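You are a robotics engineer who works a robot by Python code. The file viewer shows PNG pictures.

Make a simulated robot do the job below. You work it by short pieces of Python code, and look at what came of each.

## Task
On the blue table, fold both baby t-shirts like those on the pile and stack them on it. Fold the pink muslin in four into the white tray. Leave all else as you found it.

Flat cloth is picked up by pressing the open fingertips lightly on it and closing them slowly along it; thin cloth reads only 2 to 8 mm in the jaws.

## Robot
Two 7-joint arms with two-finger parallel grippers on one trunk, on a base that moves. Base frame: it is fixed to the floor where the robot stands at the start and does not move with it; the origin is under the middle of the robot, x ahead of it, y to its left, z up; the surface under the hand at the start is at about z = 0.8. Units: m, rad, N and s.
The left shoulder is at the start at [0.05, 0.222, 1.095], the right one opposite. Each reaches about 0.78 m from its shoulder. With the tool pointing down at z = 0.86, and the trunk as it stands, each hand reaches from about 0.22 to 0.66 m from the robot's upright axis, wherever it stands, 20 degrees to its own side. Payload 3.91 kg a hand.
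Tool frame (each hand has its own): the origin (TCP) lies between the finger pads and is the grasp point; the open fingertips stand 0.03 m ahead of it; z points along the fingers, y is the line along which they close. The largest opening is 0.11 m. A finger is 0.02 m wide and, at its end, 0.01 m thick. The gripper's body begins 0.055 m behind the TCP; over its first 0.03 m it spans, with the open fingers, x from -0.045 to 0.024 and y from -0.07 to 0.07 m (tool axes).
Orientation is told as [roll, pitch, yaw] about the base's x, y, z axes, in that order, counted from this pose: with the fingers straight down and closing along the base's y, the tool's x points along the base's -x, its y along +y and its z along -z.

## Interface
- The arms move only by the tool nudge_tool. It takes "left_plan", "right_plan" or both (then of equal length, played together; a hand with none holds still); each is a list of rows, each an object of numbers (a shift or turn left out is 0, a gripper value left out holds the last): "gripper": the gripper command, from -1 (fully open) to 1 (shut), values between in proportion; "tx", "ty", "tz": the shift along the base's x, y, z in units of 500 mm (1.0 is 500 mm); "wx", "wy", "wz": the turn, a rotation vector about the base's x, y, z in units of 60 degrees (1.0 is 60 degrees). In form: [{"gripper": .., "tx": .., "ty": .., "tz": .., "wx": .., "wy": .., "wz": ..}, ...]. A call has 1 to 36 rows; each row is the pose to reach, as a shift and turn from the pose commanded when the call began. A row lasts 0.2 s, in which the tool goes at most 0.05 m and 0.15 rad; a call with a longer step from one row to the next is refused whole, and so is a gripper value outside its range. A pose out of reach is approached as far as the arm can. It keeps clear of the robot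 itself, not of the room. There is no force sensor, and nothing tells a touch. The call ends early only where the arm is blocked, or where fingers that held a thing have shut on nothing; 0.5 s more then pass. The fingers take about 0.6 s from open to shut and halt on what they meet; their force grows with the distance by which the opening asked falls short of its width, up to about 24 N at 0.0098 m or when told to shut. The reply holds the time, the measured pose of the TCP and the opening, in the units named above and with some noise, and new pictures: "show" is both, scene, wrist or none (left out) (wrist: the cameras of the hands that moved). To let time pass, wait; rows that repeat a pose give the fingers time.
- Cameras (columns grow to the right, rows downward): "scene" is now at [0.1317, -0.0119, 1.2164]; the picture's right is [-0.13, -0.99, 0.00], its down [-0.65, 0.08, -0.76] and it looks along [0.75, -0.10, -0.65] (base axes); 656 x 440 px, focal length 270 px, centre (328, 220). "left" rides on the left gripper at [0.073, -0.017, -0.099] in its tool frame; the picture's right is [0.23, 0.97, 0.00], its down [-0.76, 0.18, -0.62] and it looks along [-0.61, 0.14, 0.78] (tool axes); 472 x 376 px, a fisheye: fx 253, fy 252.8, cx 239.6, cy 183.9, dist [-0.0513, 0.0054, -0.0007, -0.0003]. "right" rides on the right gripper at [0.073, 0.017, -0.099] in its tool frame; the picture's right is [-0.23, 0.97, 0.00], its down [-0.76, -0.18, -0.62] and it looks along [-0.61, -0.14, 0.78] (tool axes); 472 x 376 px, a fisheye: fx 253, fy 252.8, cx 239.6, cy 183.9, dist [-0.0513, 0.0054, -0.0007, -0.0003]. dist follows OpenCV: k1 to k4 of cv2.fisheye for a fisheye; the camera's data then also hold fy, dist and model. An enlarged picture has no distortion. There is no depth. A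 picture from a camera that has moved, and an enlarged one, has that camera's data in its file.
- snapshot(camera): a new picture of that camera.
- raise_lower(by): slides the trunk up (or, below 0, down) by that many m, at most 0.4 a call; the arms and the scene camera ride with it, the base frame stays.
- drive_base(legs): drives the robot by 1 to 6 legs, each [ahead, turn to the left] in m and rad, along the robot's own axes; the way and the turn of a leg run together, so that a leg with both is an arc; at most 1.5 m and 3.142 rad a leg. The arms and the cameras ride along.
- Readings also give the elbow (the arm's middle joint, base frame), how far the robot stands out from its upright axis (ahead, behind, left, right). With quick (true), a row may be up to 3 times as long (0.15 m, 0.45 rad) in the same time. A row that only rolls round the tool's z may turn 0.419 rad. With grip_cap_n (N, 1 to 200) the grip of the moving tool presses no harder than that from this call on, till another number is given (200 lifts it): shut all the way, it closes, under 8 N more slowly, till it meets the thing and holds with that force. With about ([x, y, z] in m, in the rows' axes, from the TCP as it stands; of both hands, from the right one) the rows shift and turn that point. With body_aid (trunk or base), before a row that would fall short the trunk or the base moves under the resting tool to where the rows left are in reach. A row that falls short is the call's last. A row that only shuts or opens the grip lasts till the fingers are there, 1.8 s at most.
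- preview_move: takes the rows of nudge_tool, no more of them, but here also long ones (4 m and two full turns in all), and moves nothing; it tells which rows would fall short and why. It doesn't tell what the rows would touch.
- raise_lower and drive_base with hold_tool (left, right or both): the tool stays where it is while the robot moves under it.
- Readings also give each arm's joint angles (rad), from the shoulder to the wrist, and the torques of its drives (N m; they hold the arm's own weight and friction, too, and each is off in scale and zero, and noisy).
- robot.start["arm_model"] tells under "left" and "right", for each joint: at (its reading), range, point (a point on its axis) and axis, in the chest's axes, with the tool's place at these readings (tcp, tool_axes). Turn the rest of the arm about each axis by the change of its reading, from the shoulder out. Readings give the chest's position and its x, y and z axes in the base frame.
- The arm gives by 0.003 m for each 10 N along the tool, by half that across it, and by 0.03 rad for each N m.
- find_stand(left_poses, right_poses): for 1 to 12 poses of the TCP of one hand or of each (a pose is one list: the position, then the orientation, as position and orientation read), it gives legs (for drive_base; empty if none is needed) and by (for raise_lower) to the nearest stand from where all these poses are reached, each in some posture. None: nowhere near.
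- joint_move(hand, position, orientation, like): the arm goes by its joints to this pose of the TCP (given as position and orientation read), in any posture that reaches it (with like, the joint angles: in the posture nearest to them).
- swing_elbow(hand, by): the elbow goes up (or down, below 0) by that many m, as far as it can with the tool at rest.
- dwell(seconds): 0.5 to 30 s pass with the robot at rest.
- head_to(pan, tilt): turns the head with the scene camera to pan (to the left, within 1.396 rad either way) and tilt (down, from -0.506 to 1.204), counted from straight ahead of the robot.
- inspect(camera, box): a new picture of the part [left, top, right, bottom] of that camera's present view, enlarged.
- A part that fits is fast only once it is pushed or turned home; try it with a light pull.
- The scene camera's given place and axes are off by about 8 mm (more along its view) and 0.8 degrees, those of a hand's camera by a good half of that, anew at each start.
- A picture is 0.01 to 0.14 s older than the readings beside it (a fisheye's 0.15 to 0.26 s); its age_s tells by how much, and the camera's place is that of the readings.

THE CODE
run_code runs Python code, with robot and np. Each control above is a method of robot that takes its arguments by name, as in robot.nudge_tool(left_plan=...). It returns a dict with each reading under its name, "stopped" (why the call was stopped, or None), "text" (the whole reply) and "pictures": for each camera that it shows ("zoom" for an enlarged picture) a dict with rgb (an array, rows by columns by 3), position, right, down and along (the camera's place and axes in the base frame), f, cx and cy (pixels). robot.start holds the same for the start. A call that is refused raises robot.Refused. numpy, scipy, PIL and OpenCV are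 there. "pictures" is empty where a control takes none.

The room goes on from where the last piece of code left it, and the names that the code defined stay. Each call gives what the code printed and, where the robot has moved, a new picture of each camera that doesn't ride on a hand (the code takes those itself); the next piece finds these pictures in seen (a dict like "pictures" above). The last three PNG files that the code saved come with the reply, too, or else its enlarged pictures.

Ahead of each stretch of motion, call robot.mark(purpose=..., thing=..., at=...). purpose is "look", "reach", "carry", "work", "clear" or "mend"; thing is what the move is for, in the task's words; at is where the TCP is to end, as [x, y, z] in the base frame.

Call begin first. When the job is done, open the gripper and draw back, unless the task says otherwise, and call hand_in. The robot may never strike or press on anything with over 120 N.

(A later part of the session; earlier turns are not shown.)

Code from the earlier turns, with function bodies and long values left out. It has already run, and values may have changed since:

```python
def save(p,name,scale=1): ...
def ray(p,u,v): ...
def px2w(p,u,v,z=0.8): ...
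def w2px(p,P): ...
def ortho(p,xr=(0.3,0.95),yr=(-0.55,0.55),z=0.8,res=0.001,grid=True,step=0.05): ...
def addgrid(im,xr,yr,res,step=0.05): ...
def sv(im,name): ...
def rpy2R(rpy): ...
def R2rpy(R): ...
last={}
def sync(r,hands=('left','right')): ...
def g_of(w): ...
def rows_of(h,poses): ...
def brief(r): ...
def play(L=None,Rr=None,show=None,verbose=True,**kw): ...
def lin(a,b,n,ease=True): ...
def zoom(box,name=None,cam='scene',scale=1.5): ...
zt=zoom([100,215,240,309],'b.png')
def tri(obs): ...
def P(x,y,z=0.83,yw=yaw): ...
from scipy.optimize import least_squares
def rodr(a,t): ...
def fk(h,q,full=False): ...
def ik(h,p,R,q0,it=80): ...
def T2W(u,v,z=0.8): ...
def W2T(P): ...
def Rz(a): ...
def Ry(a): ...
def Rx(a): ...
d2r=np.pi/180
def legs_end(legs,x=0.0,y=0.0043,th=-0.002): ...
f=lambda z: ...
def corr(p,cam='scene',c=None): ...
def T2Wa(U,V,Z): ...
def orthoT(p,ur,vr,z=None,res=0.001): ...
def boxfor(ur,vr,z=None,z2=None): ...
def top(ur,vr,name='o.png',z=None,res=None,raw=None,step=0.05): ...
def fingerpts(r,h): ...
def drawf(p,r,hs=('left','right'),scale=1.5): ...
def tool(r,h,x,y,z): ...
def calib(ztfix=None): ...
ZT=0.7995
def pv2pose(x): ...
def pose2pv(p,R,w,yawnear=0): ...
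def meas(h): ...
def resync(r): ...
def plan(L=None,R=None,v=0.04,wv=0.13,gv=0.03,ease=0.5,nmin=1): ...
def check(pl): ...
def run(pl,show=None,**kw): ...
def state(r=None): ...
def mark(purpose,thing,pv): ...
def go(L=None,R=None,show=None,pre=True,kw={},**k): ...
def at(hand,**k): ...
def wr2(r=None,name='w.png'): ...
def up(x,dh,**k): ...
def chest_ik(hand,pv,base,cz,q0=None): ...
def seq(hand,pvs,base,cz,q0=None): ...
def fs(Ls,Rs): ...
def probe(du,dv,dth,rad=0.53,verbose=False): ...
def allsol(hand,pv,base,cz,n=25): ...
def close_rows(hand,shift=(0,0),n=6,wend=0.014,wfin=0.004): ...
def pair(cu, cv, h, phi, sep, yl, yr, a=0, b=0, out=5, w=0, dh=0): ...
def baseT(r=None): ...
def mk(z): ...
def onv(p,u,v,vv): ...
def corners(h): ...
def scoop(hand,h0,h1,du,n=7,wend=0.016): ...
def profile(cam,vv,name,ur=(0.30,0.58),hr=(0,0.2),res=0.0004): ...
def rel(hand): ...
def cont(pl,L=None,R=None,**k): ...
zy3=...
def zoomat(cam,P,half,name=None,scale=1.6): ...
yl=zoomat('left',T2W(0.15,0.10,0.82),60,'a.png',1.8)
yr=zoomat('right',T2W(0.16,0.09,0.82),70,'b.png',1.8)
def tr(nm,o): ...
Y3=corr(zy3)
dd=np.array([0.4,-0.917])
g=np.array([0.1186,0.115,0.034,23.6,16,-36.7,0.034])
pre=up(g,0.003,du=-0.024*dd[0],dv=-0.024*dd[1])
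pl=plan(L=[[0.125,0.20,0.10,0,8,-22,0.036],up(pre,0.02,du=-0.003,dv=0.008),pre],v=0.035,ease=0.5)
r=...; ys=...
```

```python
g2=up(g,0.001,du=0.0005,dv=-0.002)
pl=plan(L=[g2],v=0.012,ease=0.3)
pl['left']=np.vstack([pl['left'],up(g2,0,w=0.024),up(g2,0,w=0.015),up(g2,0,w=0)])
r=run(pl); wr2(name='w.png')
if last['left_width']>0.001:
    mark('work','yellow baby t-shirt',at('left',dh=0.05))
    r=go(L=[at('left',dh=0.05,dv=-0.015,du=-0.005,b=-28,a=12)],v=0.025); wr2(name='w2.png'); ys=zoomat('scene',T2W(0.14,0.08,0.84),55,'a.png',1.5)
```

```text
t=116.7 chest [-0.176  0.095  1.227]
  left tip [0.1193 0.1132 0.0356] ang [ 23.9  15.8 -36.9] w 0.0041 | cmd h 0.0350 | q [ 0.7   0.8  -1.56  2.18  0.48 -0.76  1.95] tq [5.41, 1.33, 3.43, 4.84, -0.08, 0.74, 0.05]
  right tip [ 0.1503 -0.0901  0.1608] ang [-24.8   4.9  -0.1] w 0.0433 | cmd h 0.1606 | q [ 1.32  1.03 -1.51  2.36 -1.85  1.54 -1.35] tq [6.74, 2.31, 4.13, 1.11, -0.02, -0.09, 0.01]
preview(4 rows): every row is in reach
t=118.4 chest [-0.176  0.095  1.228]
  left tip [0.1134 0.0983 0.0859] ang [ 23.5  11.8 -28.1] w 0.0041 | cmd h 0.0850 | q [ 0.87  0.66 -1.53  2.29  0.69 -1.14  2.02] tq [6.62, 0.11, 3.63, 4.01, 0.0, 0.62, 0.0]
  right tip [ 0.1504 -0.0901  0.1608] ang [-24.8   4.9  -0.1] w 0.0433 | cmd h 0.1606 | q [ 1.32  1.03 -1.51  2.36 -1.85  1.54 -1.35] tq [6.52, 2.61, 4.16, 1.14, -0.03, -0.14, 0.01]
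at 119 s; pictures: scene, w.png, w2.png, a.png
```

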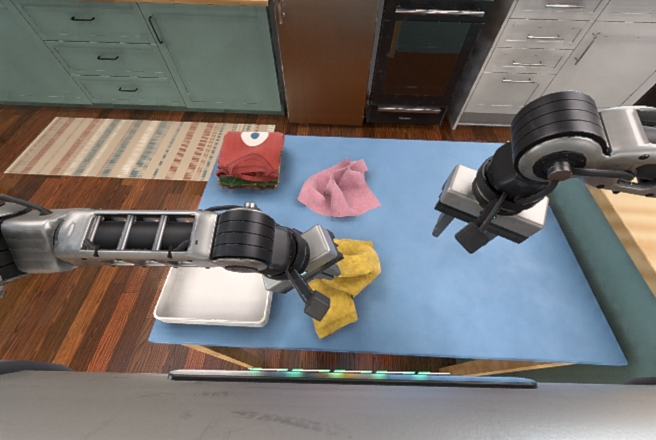

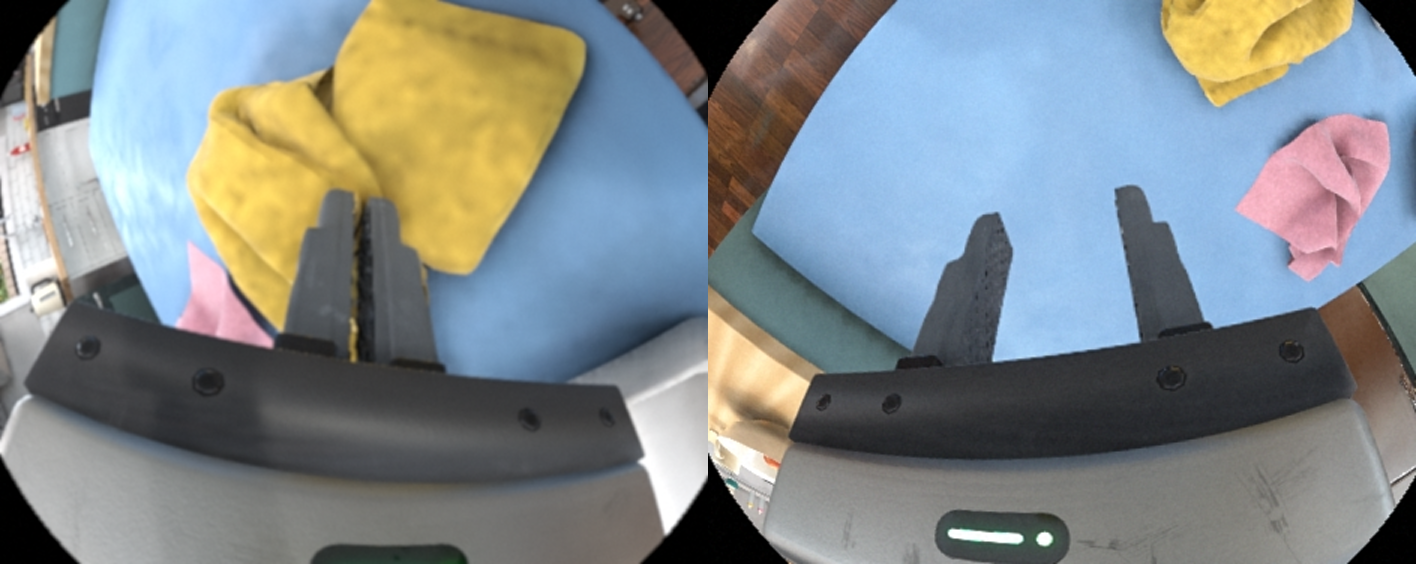

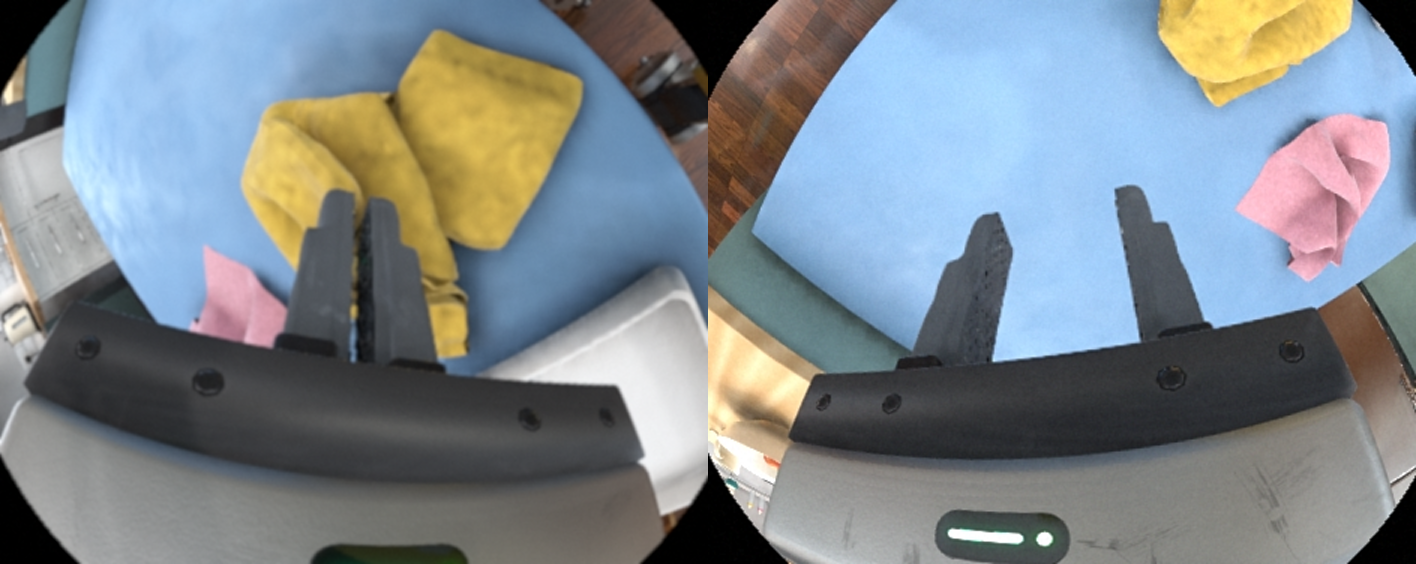

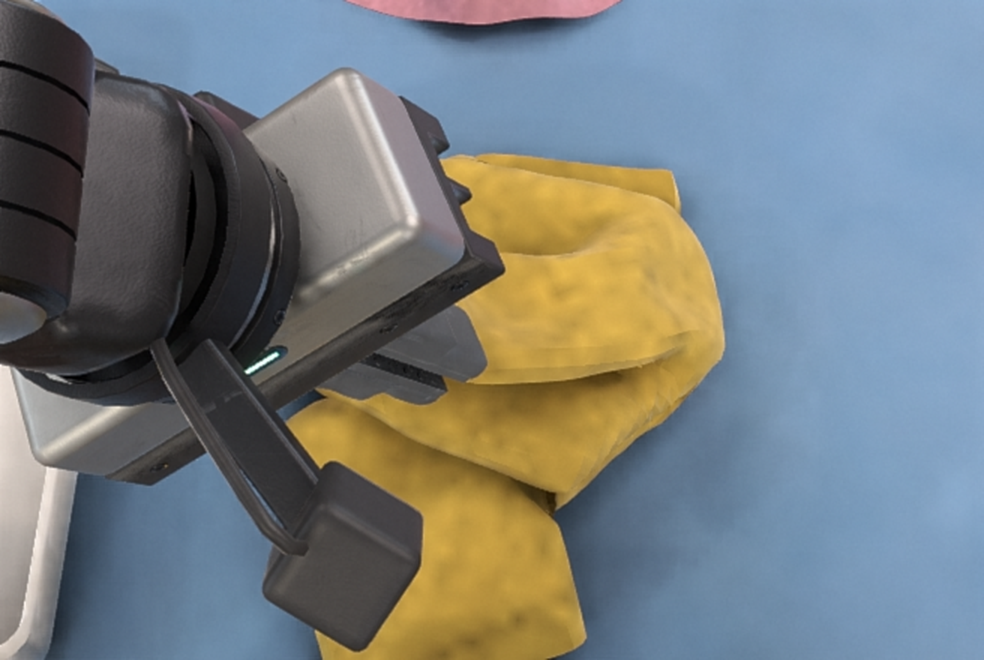

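```python
L=[[0.125,0.065,0.16,20,10,-30,0],[0.165,0.03,0.26,12,10,-40,0],[0.19,0.02,0.33,5,10,-50,0]]
mark('work','yellow baby t-shirt',L[-1])
r=go(L=L,v=0.035)
if r: wr2(); ys=zoom([230,20,530,330],'a.png',scale=2)
```

```text
preview(9 rows): every row is in reach
t=121.1 chest [-0.176  0.095  1.228]
  left tip [0.1902 0.0202 0.3311] ang [  4.9   9.7 -50.1] w 0.0037 | cmd h 0.3300 | q [ 1.24  0.49 -1.08  2.13  1.37 -1.12  1.61] tq [9.79, -0.49, 5.28, 1.73, -0.04, 1.09, 0.04]
  right tip [ 0.1503 -0.0901  0.1607] ang [-24.8   4.9  -0.1] w 0.0433 | cmd h 0.1606 | q [ 1.32  1.03 -1.51  2.36 -1.85  1.54 -1.35] tq [6.97, 2.87, 4.17, 1.13, -0.02, -0.1, 0.01]
at 122 s; pictures: scene, w.png, a.png
```

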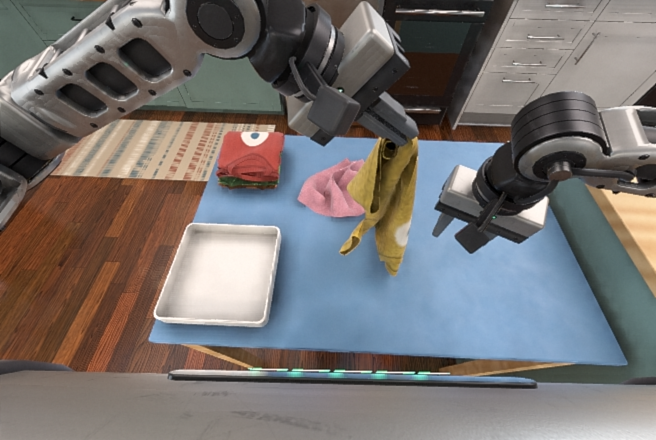

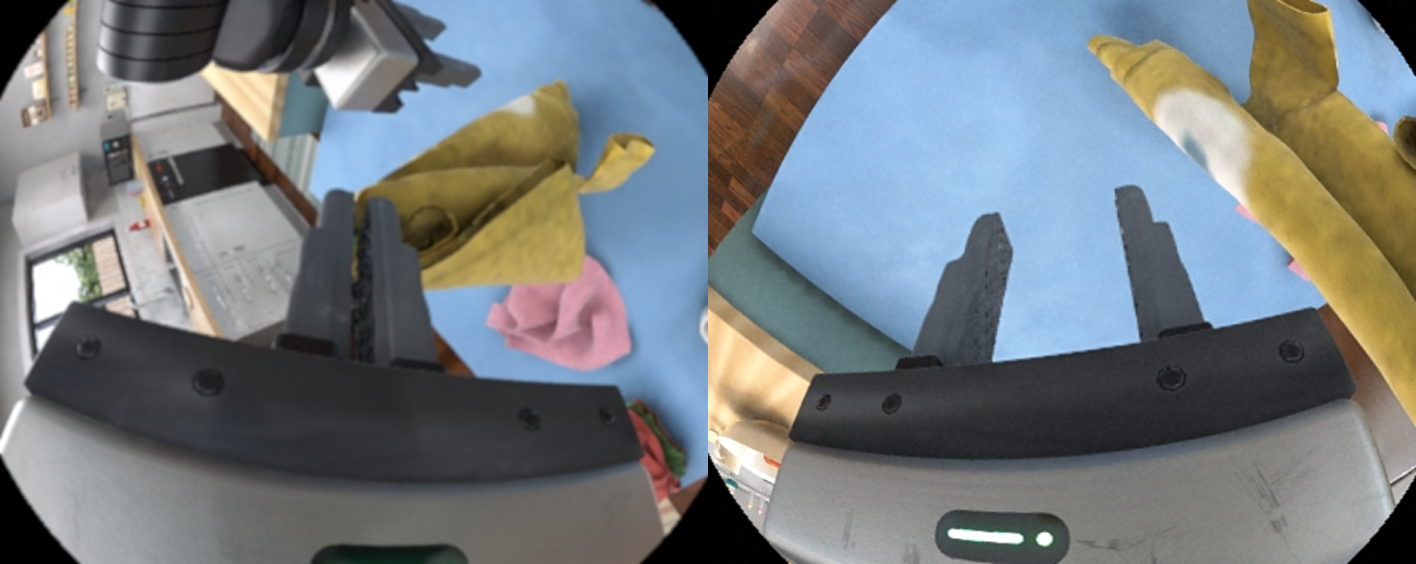

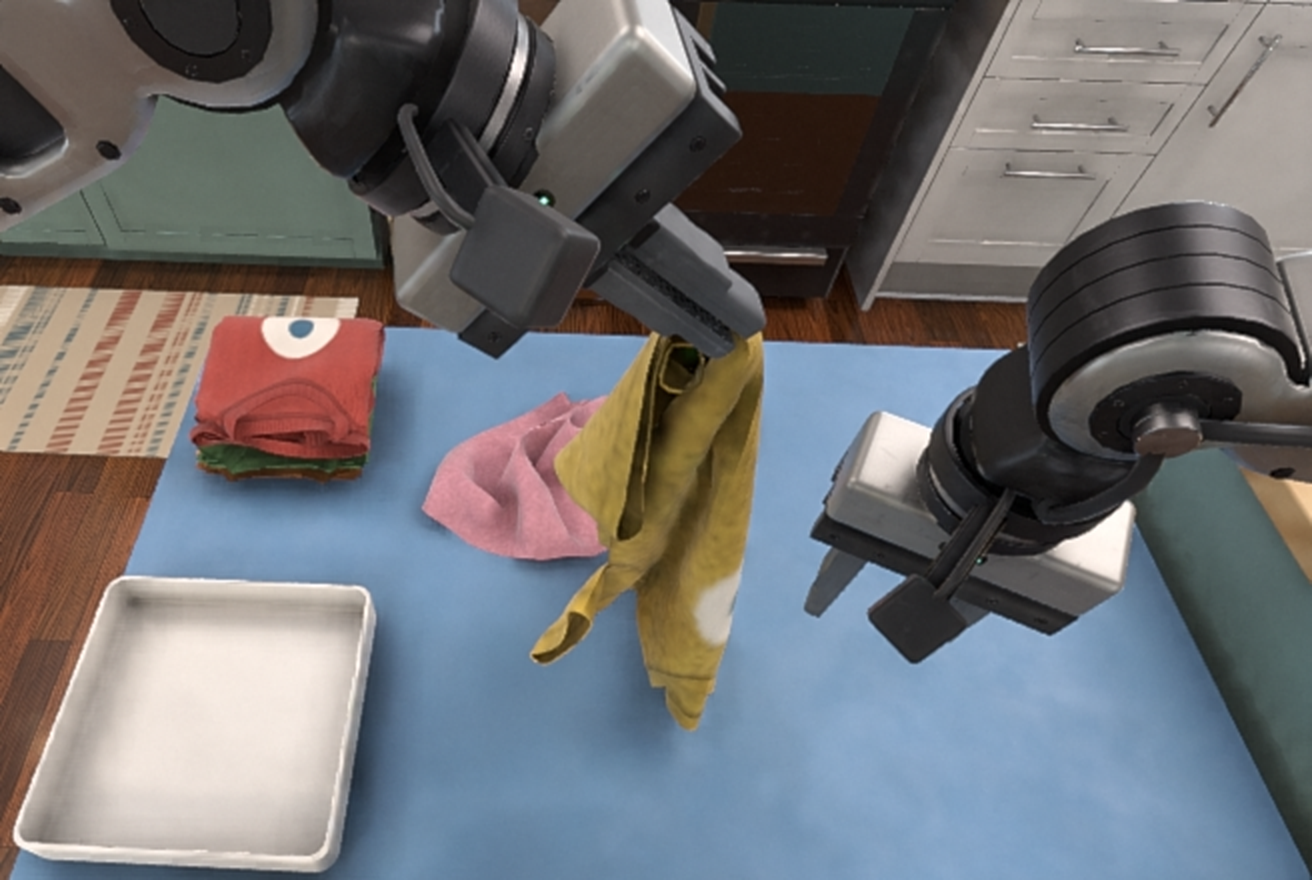

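```python
ys=corr(zoom([325,125,435,285],'a.png',scale=2.2))
yl=corr(zoom([230,40,450,220],'b.png',cam='left',scale=2),'left')
yr=corr(zoom([240,0,472,220],'c.png',cam='right',scale=2),'right')
```

```text
at 125 s; pictures: a.png, b.png, c.png
```

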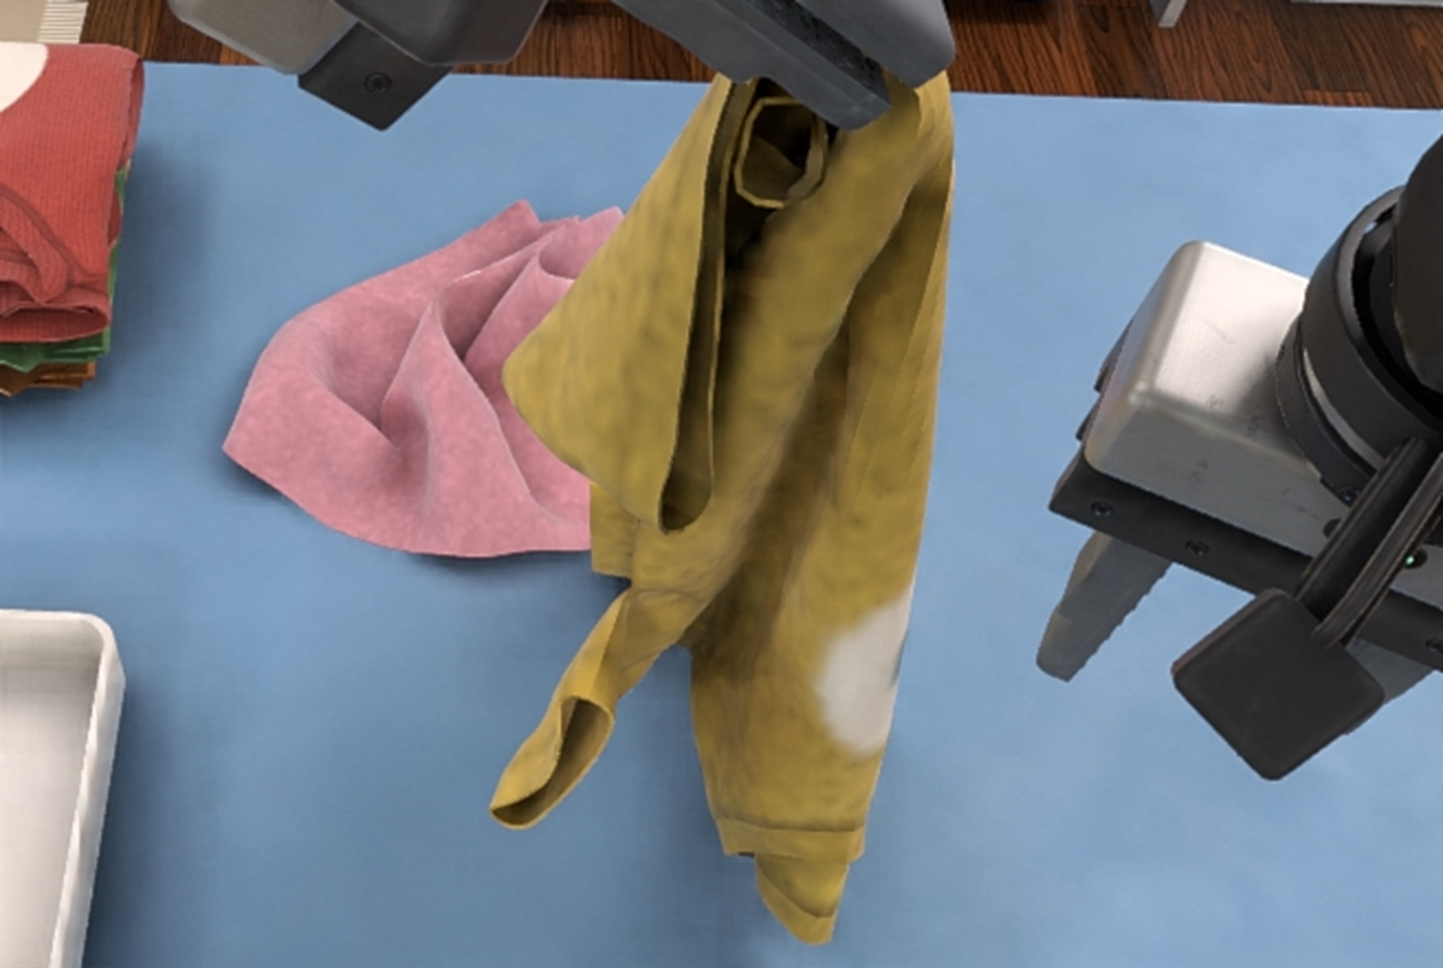

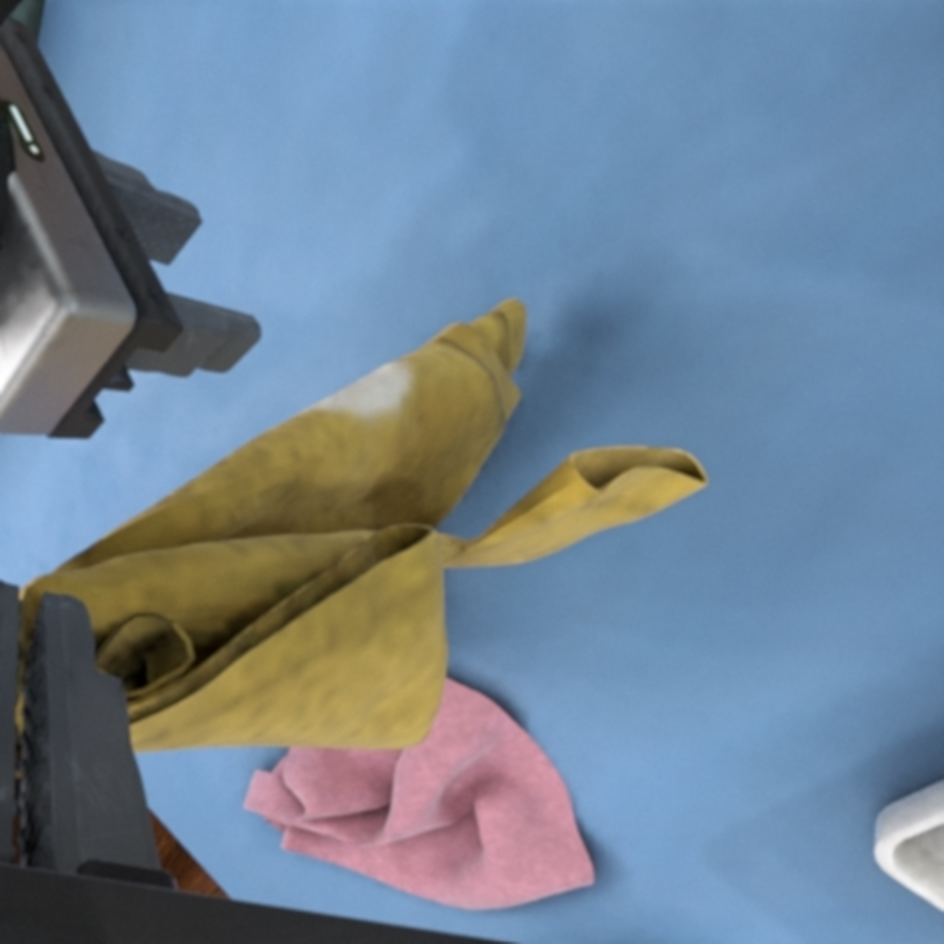

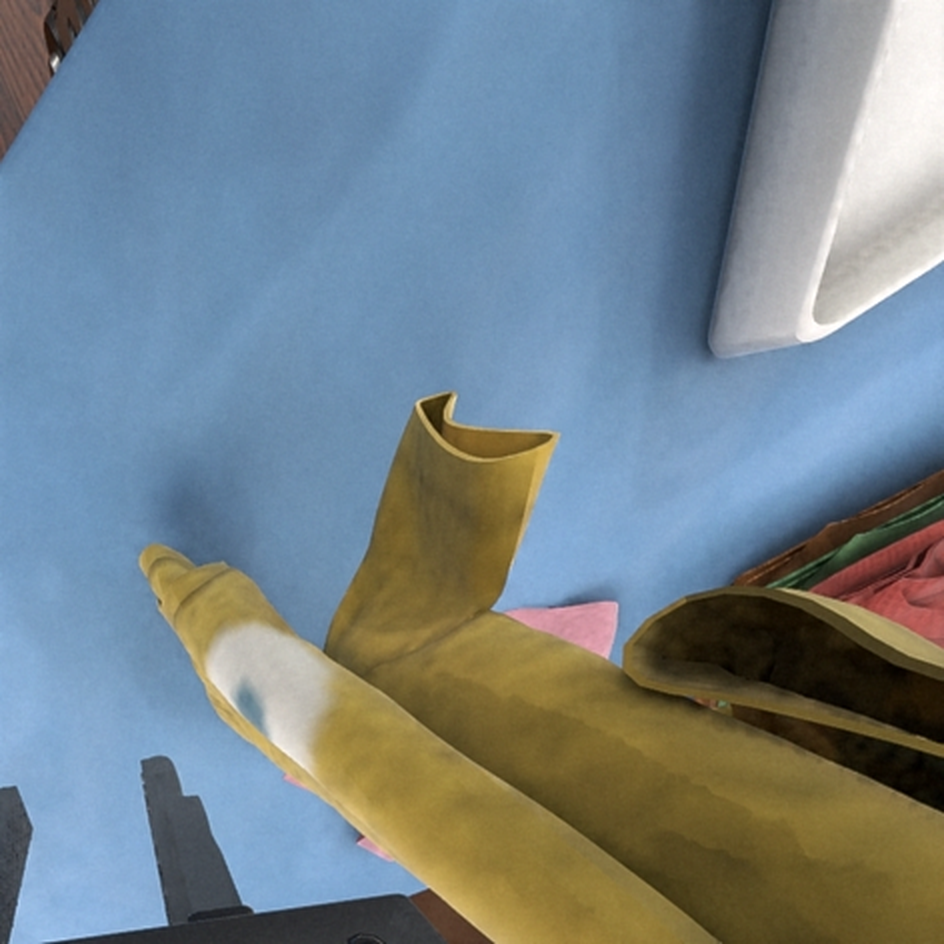

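```python
tr('hem low',[(ys,670,532,2.2),(yl,435,528,2),(yr,624,660,2)])
tr('hem bulge',[(ys,504,375,2.2),(yl,420,745,2)])
tr('cuff top',[(ys,490,808,2.2),(yl,706,484,2),(yr,558,434,2)])
tr('cuff top2',[(ys,570,697,2.2),(yl,570,456,2),(yr,558,434,2)])
tr('cuff low',[(ys,505,822,2.2),(yl,700,470,2),(yr,452,393,2)])
tr('armpit',[(ys,632,588,2.2),(yl,445,545,2),(yr,495,610,2)])
tr('collar low',[(ys,825,943,2.2),(yl,515,299,2),(yr,148,547,2)])
tr('ring',[(ys,778,207,2.2),(yl,186,640,2)])
```

```text
hem low [0.177  0.0421 0.1874] [array([ 0. , -2.2]), array([-10.5,   3.3]), array([  5.2, -16.7])]
hem bulge [0.2457 0.0873 0.1655] [array([-2.8, -0.4]), array([-1.9, -1.8])]
cuff top [0.1474 0.0847 0.1057] [array([  0.5, -22. ]), array([-9.4,  3.5]), array([ -4.5, -34.7])]
cuff top2 [0.1481 0.0597 0.1441] [array([8.4, 0.8]), array([5.5, 4.9]), array([ 2.3, -2.4])]
cuff low [0.145  0.0801 0.0721] [array([-2.2, -2.9]), array([-1.3, -1.2]), array([-1.7, -1.7])]
armpit [0.1873 0.0449 0.1426] [array([ 2.1, -1.3]), array([ 3.6, -0.2]), array([-0.7,  1.4])]
collar low [ 0.1241 -0.0263  0.0305] [array([-3.4, -0.6]), array([-1.4, -1.3]), array([-0.6,  0.6])]
ring [0.2037 0.03   0.2765] [array([-1.7,  1.5]), array([-2.,  0.])]
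at 125 s; pictures: none, as the robot has not moved
```

```python
b=baseT(); print(b)
def mk(z): return [[z[0],0.0],[0.0,-1.2],[z[1],0.0],[0.18,z[2]]]
z=least_squares(lambda z:np.array(legs_end(mk(z),b[0],b[1],b[2]*d2r))-[-0.25,-0.132,0.0],[-0.26,0.14,1.19]).x
legs=[[float(a),float(t)] for a,t in mk(z)]; print(legs)
L=[[0.21,0.10,0.40,5,10,-50,0]]; R=[[0.13,-0.17,0.21,-40,5,0,0.045]]
mark('carry','yellow baby t-shirt',[0.21,-0.125,0.40,5,10,-50,0])
r=go(L,R,v=0.03)
if r:
    r=robot.drive_base(legs=legs); resync(r); print(r['stopped'],baseT()); state(r)
    probe(0.075,0,0,rad=0.53)
```

```text
(np.float64(-0.17639611666340535), np.float64(0.09456328984404691), np.float64(1.3773213893411798))
[[-0.2674546016208959, 0.0], [0.0, -1.2], [0.13644422914891413, 0.0], [0.18, 1.1759612068978536]]
preview(5 rows): every row is in reach
t=126.2 chest [-0.176  0.095  1.228]
  left tip [0.2097 0.1004 0.401 ] ang [  5.    9.8 -49.9] w 0.0037 | cmd h 0.4000 | q [ 1.33  0.68 -0.87  2.08  1.7  -1.25  1.43] tq [10.01, -0.69, 4.66, 0.08, 0.05, 1.06, 0.09]
  right tip [ 0.1302 -0.1699  0.2106] ang [-40.2   5.1   0.2] w 0.0433 | cmd h 0.2100 | q [ 1.39  1.4  -1.38  2.45 -1.65  1.56 -1.37] tq [4.84, 2.81, 4.21, 0.12, -0.06, -0.23, 0.02]
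None (np.float64(-0.24940807210166416), np.float64(-0.1293865133777503), np.float64(0.717756463058644))
t=135.2 chest [-0.249 -0.129  1.228]
  left tip [ 0.1373 -0.1281  0.4002] ang [  4.1   9.1 -50.2] w 0.0037 | cmd h 0.4002 | q [ 1.32  0.68 -0.87  2.08  1.7  -1.25  1.42] tq [9.8, 0.06, 4.78, 0.26, 0.15, 0.97, 0.06]
  right tip [ 0.0537 -0.3975  0.2106] ang [-40.9   5.1   0.2] w 0.0433 | cmd h 0.2106 | q [ 1.39  1.4  -1.37  2.45 -1.65  1.56 -1.36] tq [5.18, 2.66, 4.01, 0.28, -0.03, -0.13, 0.04]
(0.075, 0, 0) -> [0.075 0.    0.   ] -0.1
at 135 s; pictures: scene
```

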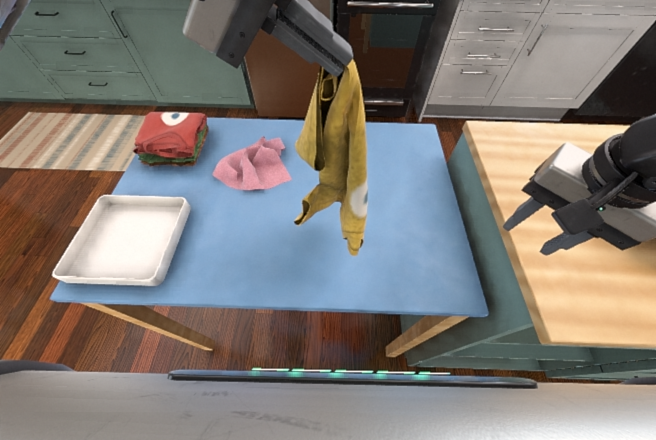

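```python
r=robot.drive_base(legs=[[0.07,0.0]]); resync(r); print(r['stopped'],baseT()); state(r)
wr2(); ys=corr(zoom([270,40,400,270],'a.png',scale=2.2))
yl=corr(zoom([230,40,450,220],'b.png',cam='left',scale=2),'left')
```

```text
None (np.float64(-0.17899902244042146), np.float64(-0.12857674439794198), np.float64(0.8279521869464768))
t=139.5 chest [-0.179 -0.129  1.228]
  left tip [ 0.2077 -0.1264  0.4   ] ang [  4.2   9.2 -50.1] w 0.0037 | cmd h 0.4000 | q [ 1.32  0.68 -0.87  2.08  1.7  -1.25  1.42] tq [9.87, -0.1, 4.83, -0.14, 0.23, 0.98, 0.06]
  right tip [ 0.1246 -0.396   0.2104] ang [-40.7   5.1   0.2] w 0.0433 | cmd h 0.2104 | q [ 1.39  1.4  -1.37  2.45 -1.65  1.56 -1.36] tq [5.11, 2.72, 3.91, 0.29, 0.01, -0.13, 0.03]
at 141 s; pictures: scene, w.png, a.png, b.png
```

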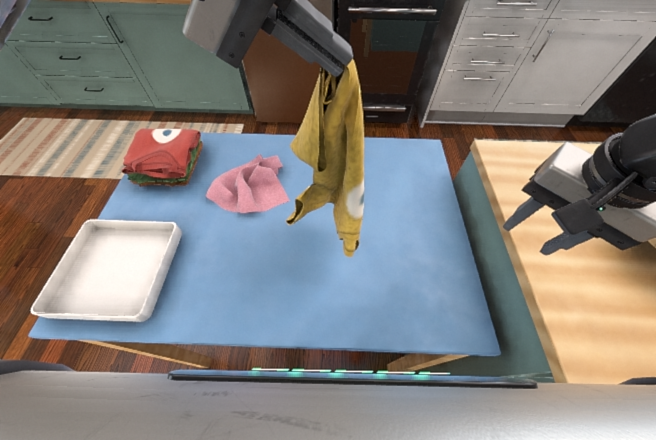

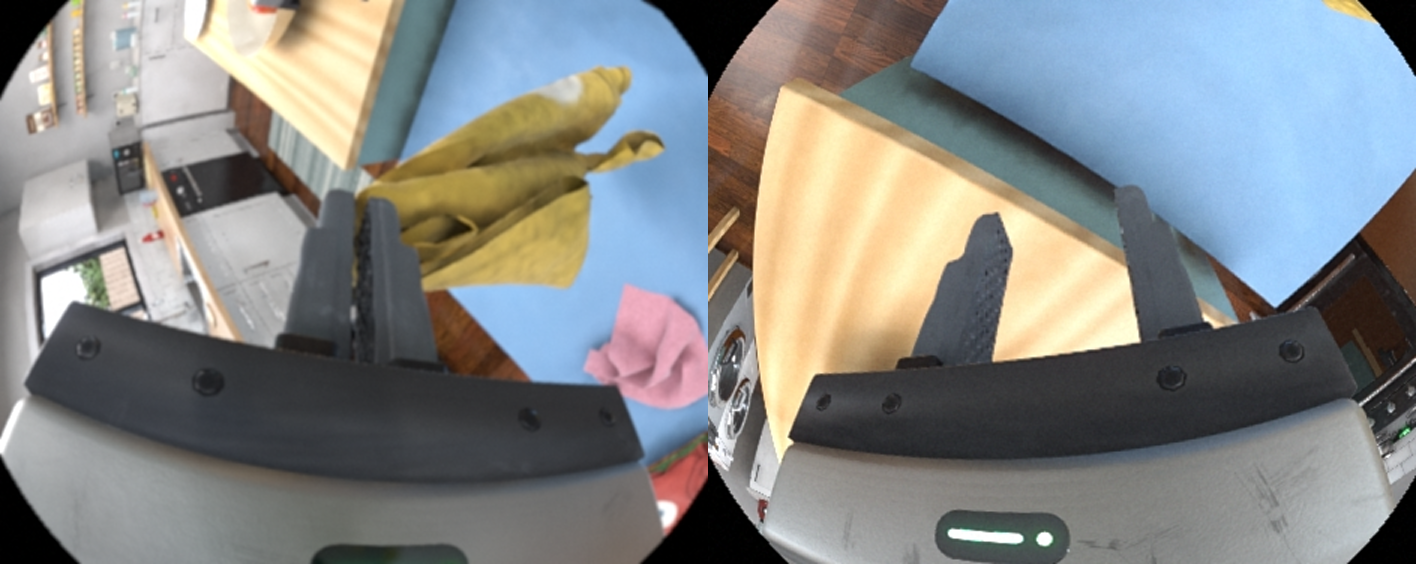

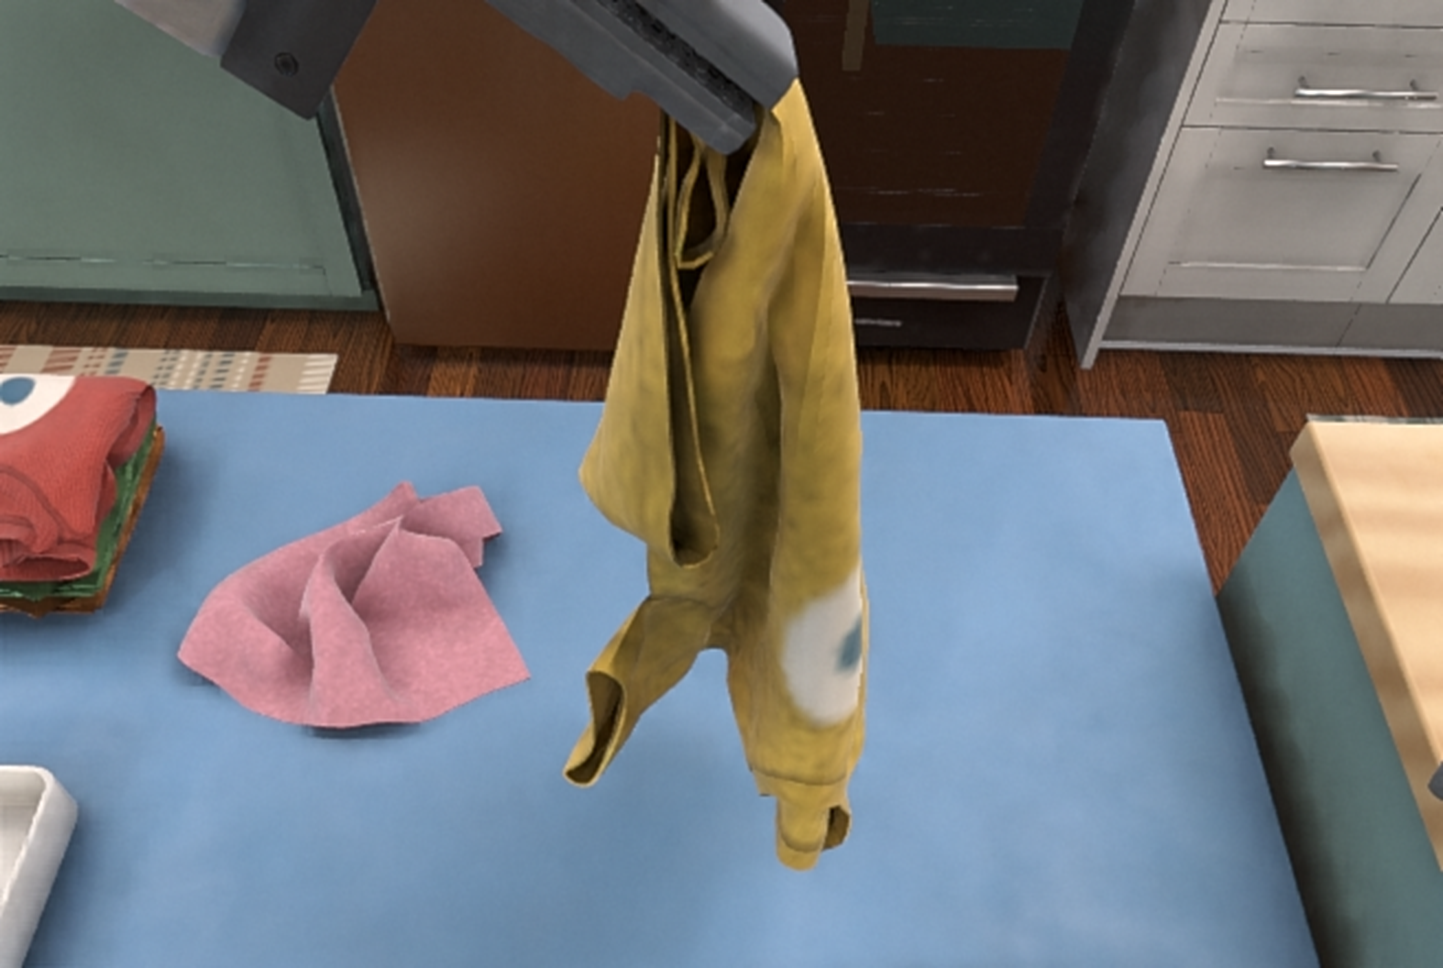

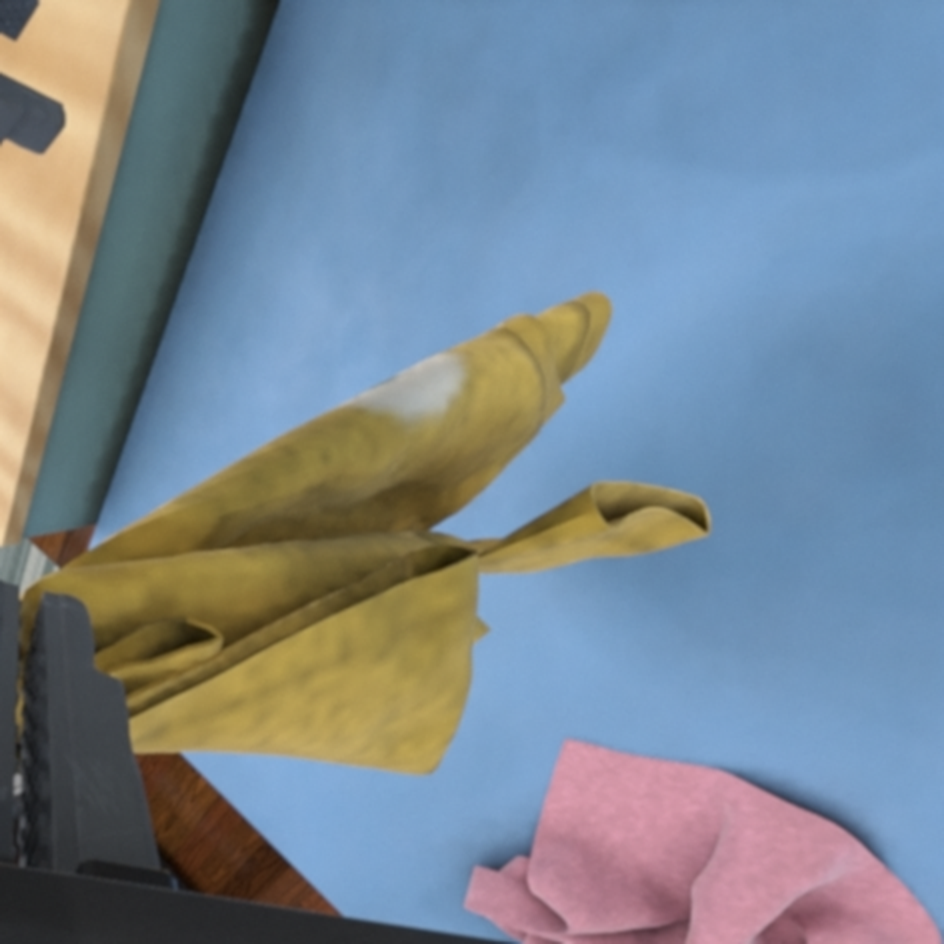

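```python
L=[[0.215,0.0,0.355,4,8,-48,0],[0.215,-0.05,0.29,4,8,-42,0],[0.215,-0.14,0.20,4,7,-35,0],[0.215,-0.23,0.11,4,6,-26,0],[0.215,-0.315,0.035,4,5,-15,0]]
R=[at('right',du=-0.004*i,dv=-0.008*i,dh=0.004*i) for i in range(1,6)]
mark('work','yellow baby t-shirt',L[-1])
pl=plan(L=L,v=0.035)
if check(pl):
    r=run(pl); wr2(); ys=corr(zoom([230,140,450,310],'a.png',scale=2))
```

```text
preview(19 rows): every row is in reach
t=145.3 chest [-0.179 -0.129  1.228]
  left tip [ 0.215  -0.315   0.0351] ang [  3.8   5.1 -15.2] w 0.0033 | cmd h 0.0350 | q [ 0.99 -0.21 -1.48  1.14  0.95 -1.24  1.4 ] tq [9.77, -5.36, 3.98, 3.54, -0.02, 0.47, 0.01]
  right tip [ 0.1245 -0.3959  0.2106] ang [-40.7   5.1   0.2] w 0.0433 | cmd h 0.2104 | q [ 1.39  1.4  -1.38  2.45 -1.66  1.56 -1.36] tq [4.9, 3.21, 3.98, 0.25, 0.04, -0.19, -0.01]
at 145 s; pictures: scene, w.png, a.png
```

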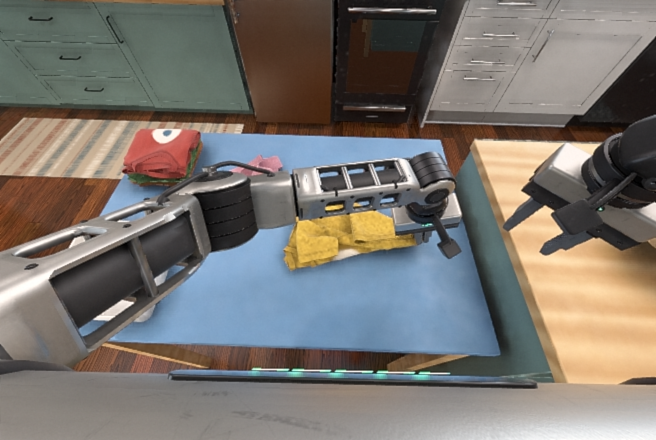

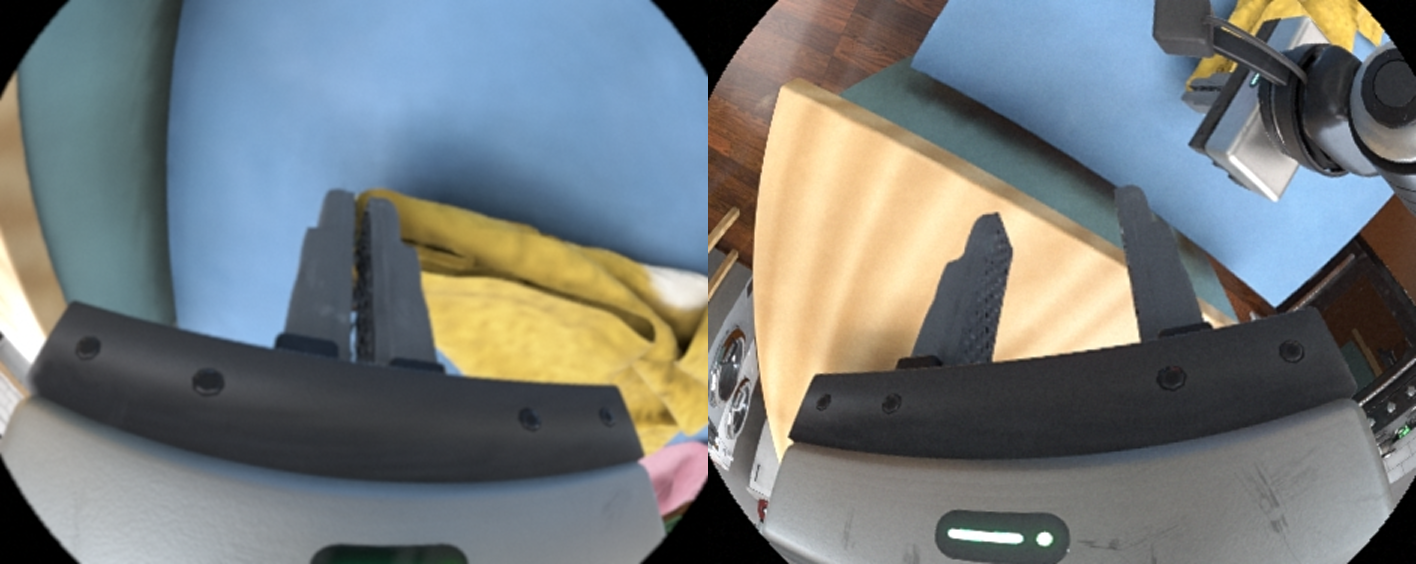

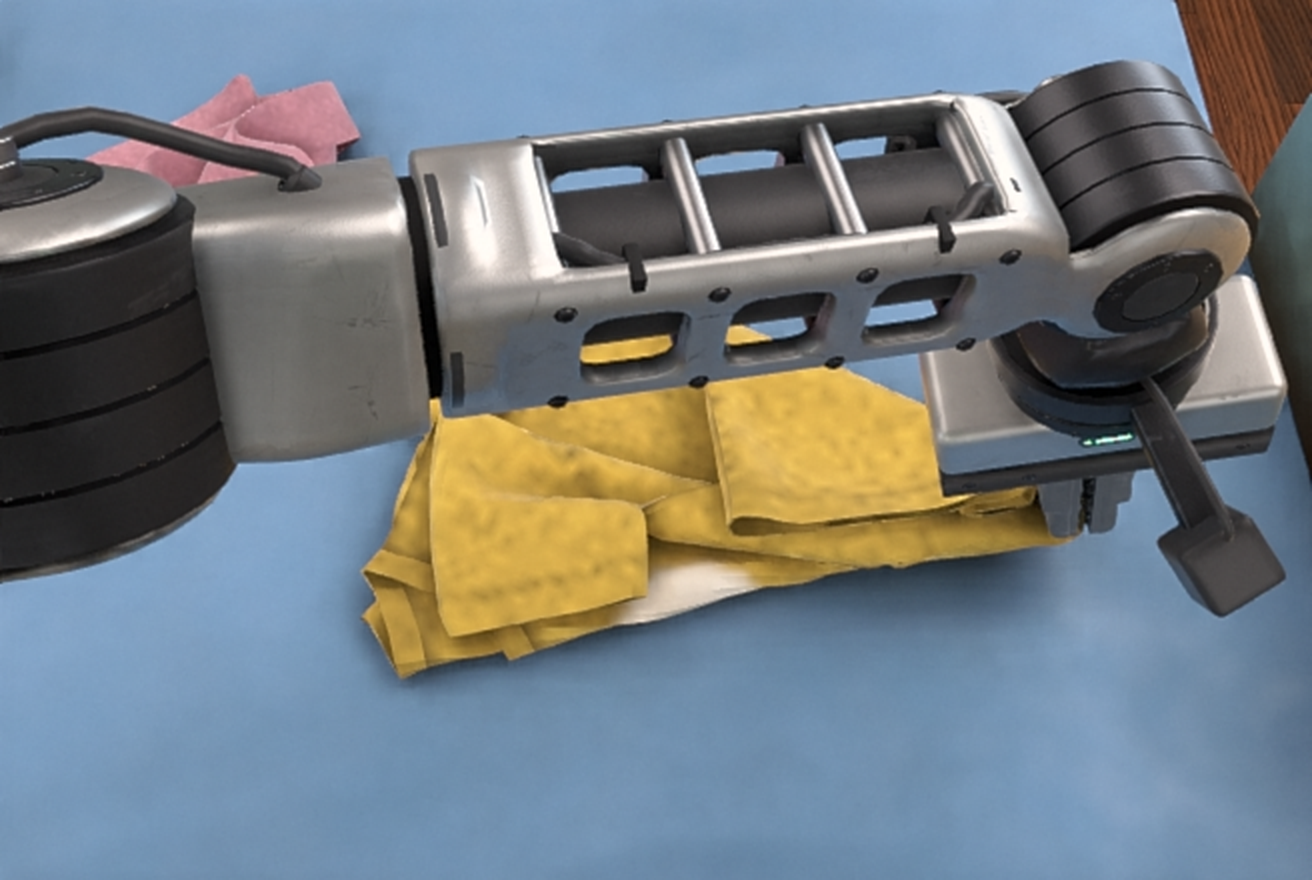

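```python
L=[at('left',w=0.024,dh=-0.004,dv=-0.003),at('left',w=0.036,dv=-0.018,h=0.05),[0.20,-0.29,0.12,0,5,-15,0.04],[0.17,-0.12,0.15,-25,5,-10,0.04],[0.16,0.03,0.15,-50,5,-10,0.04]]
mark('clear','yellow baby t-shirt',L[-1])
r=go(L=L,v=0.04,gv=0.02)
wr2(); ys=corr(zoom([270,170,440,290],'a.png',scale=2)); top((0.08,0.42),(-0.4,0.05),'b.png',z=ZT+0.015)
```

```text
preview(14 rows): every row is in reach
t=148.6 chest [-0.179 -0.129  1.227]
  left tip [0.1594 0.0301 0.1505] ang [-49.9   5.2 -10. ] w 0.0403 | cmd h 0.1500 | q [ 1.16  0.99 -1.36  2.28  1.28 -1.42  0.38] tq [7.67, 0.7, 4.44, 1.77, 0.06, 0.23, 0.12]
  right tip [ 0.1244 -0.3961  0.2106] ang [-40.7   5.1   0.2] w 0.0433 | cmd h 0.2104 | q [ 1.39  1.4  -1.37  2.45 -1.65  1.56 -1.36] tq [5.28, 2.01, 4.11, 0.29, -0.04, -0.08, 0.03]
at 149 s; pictures: scene, w.png, a.png, b.png
```

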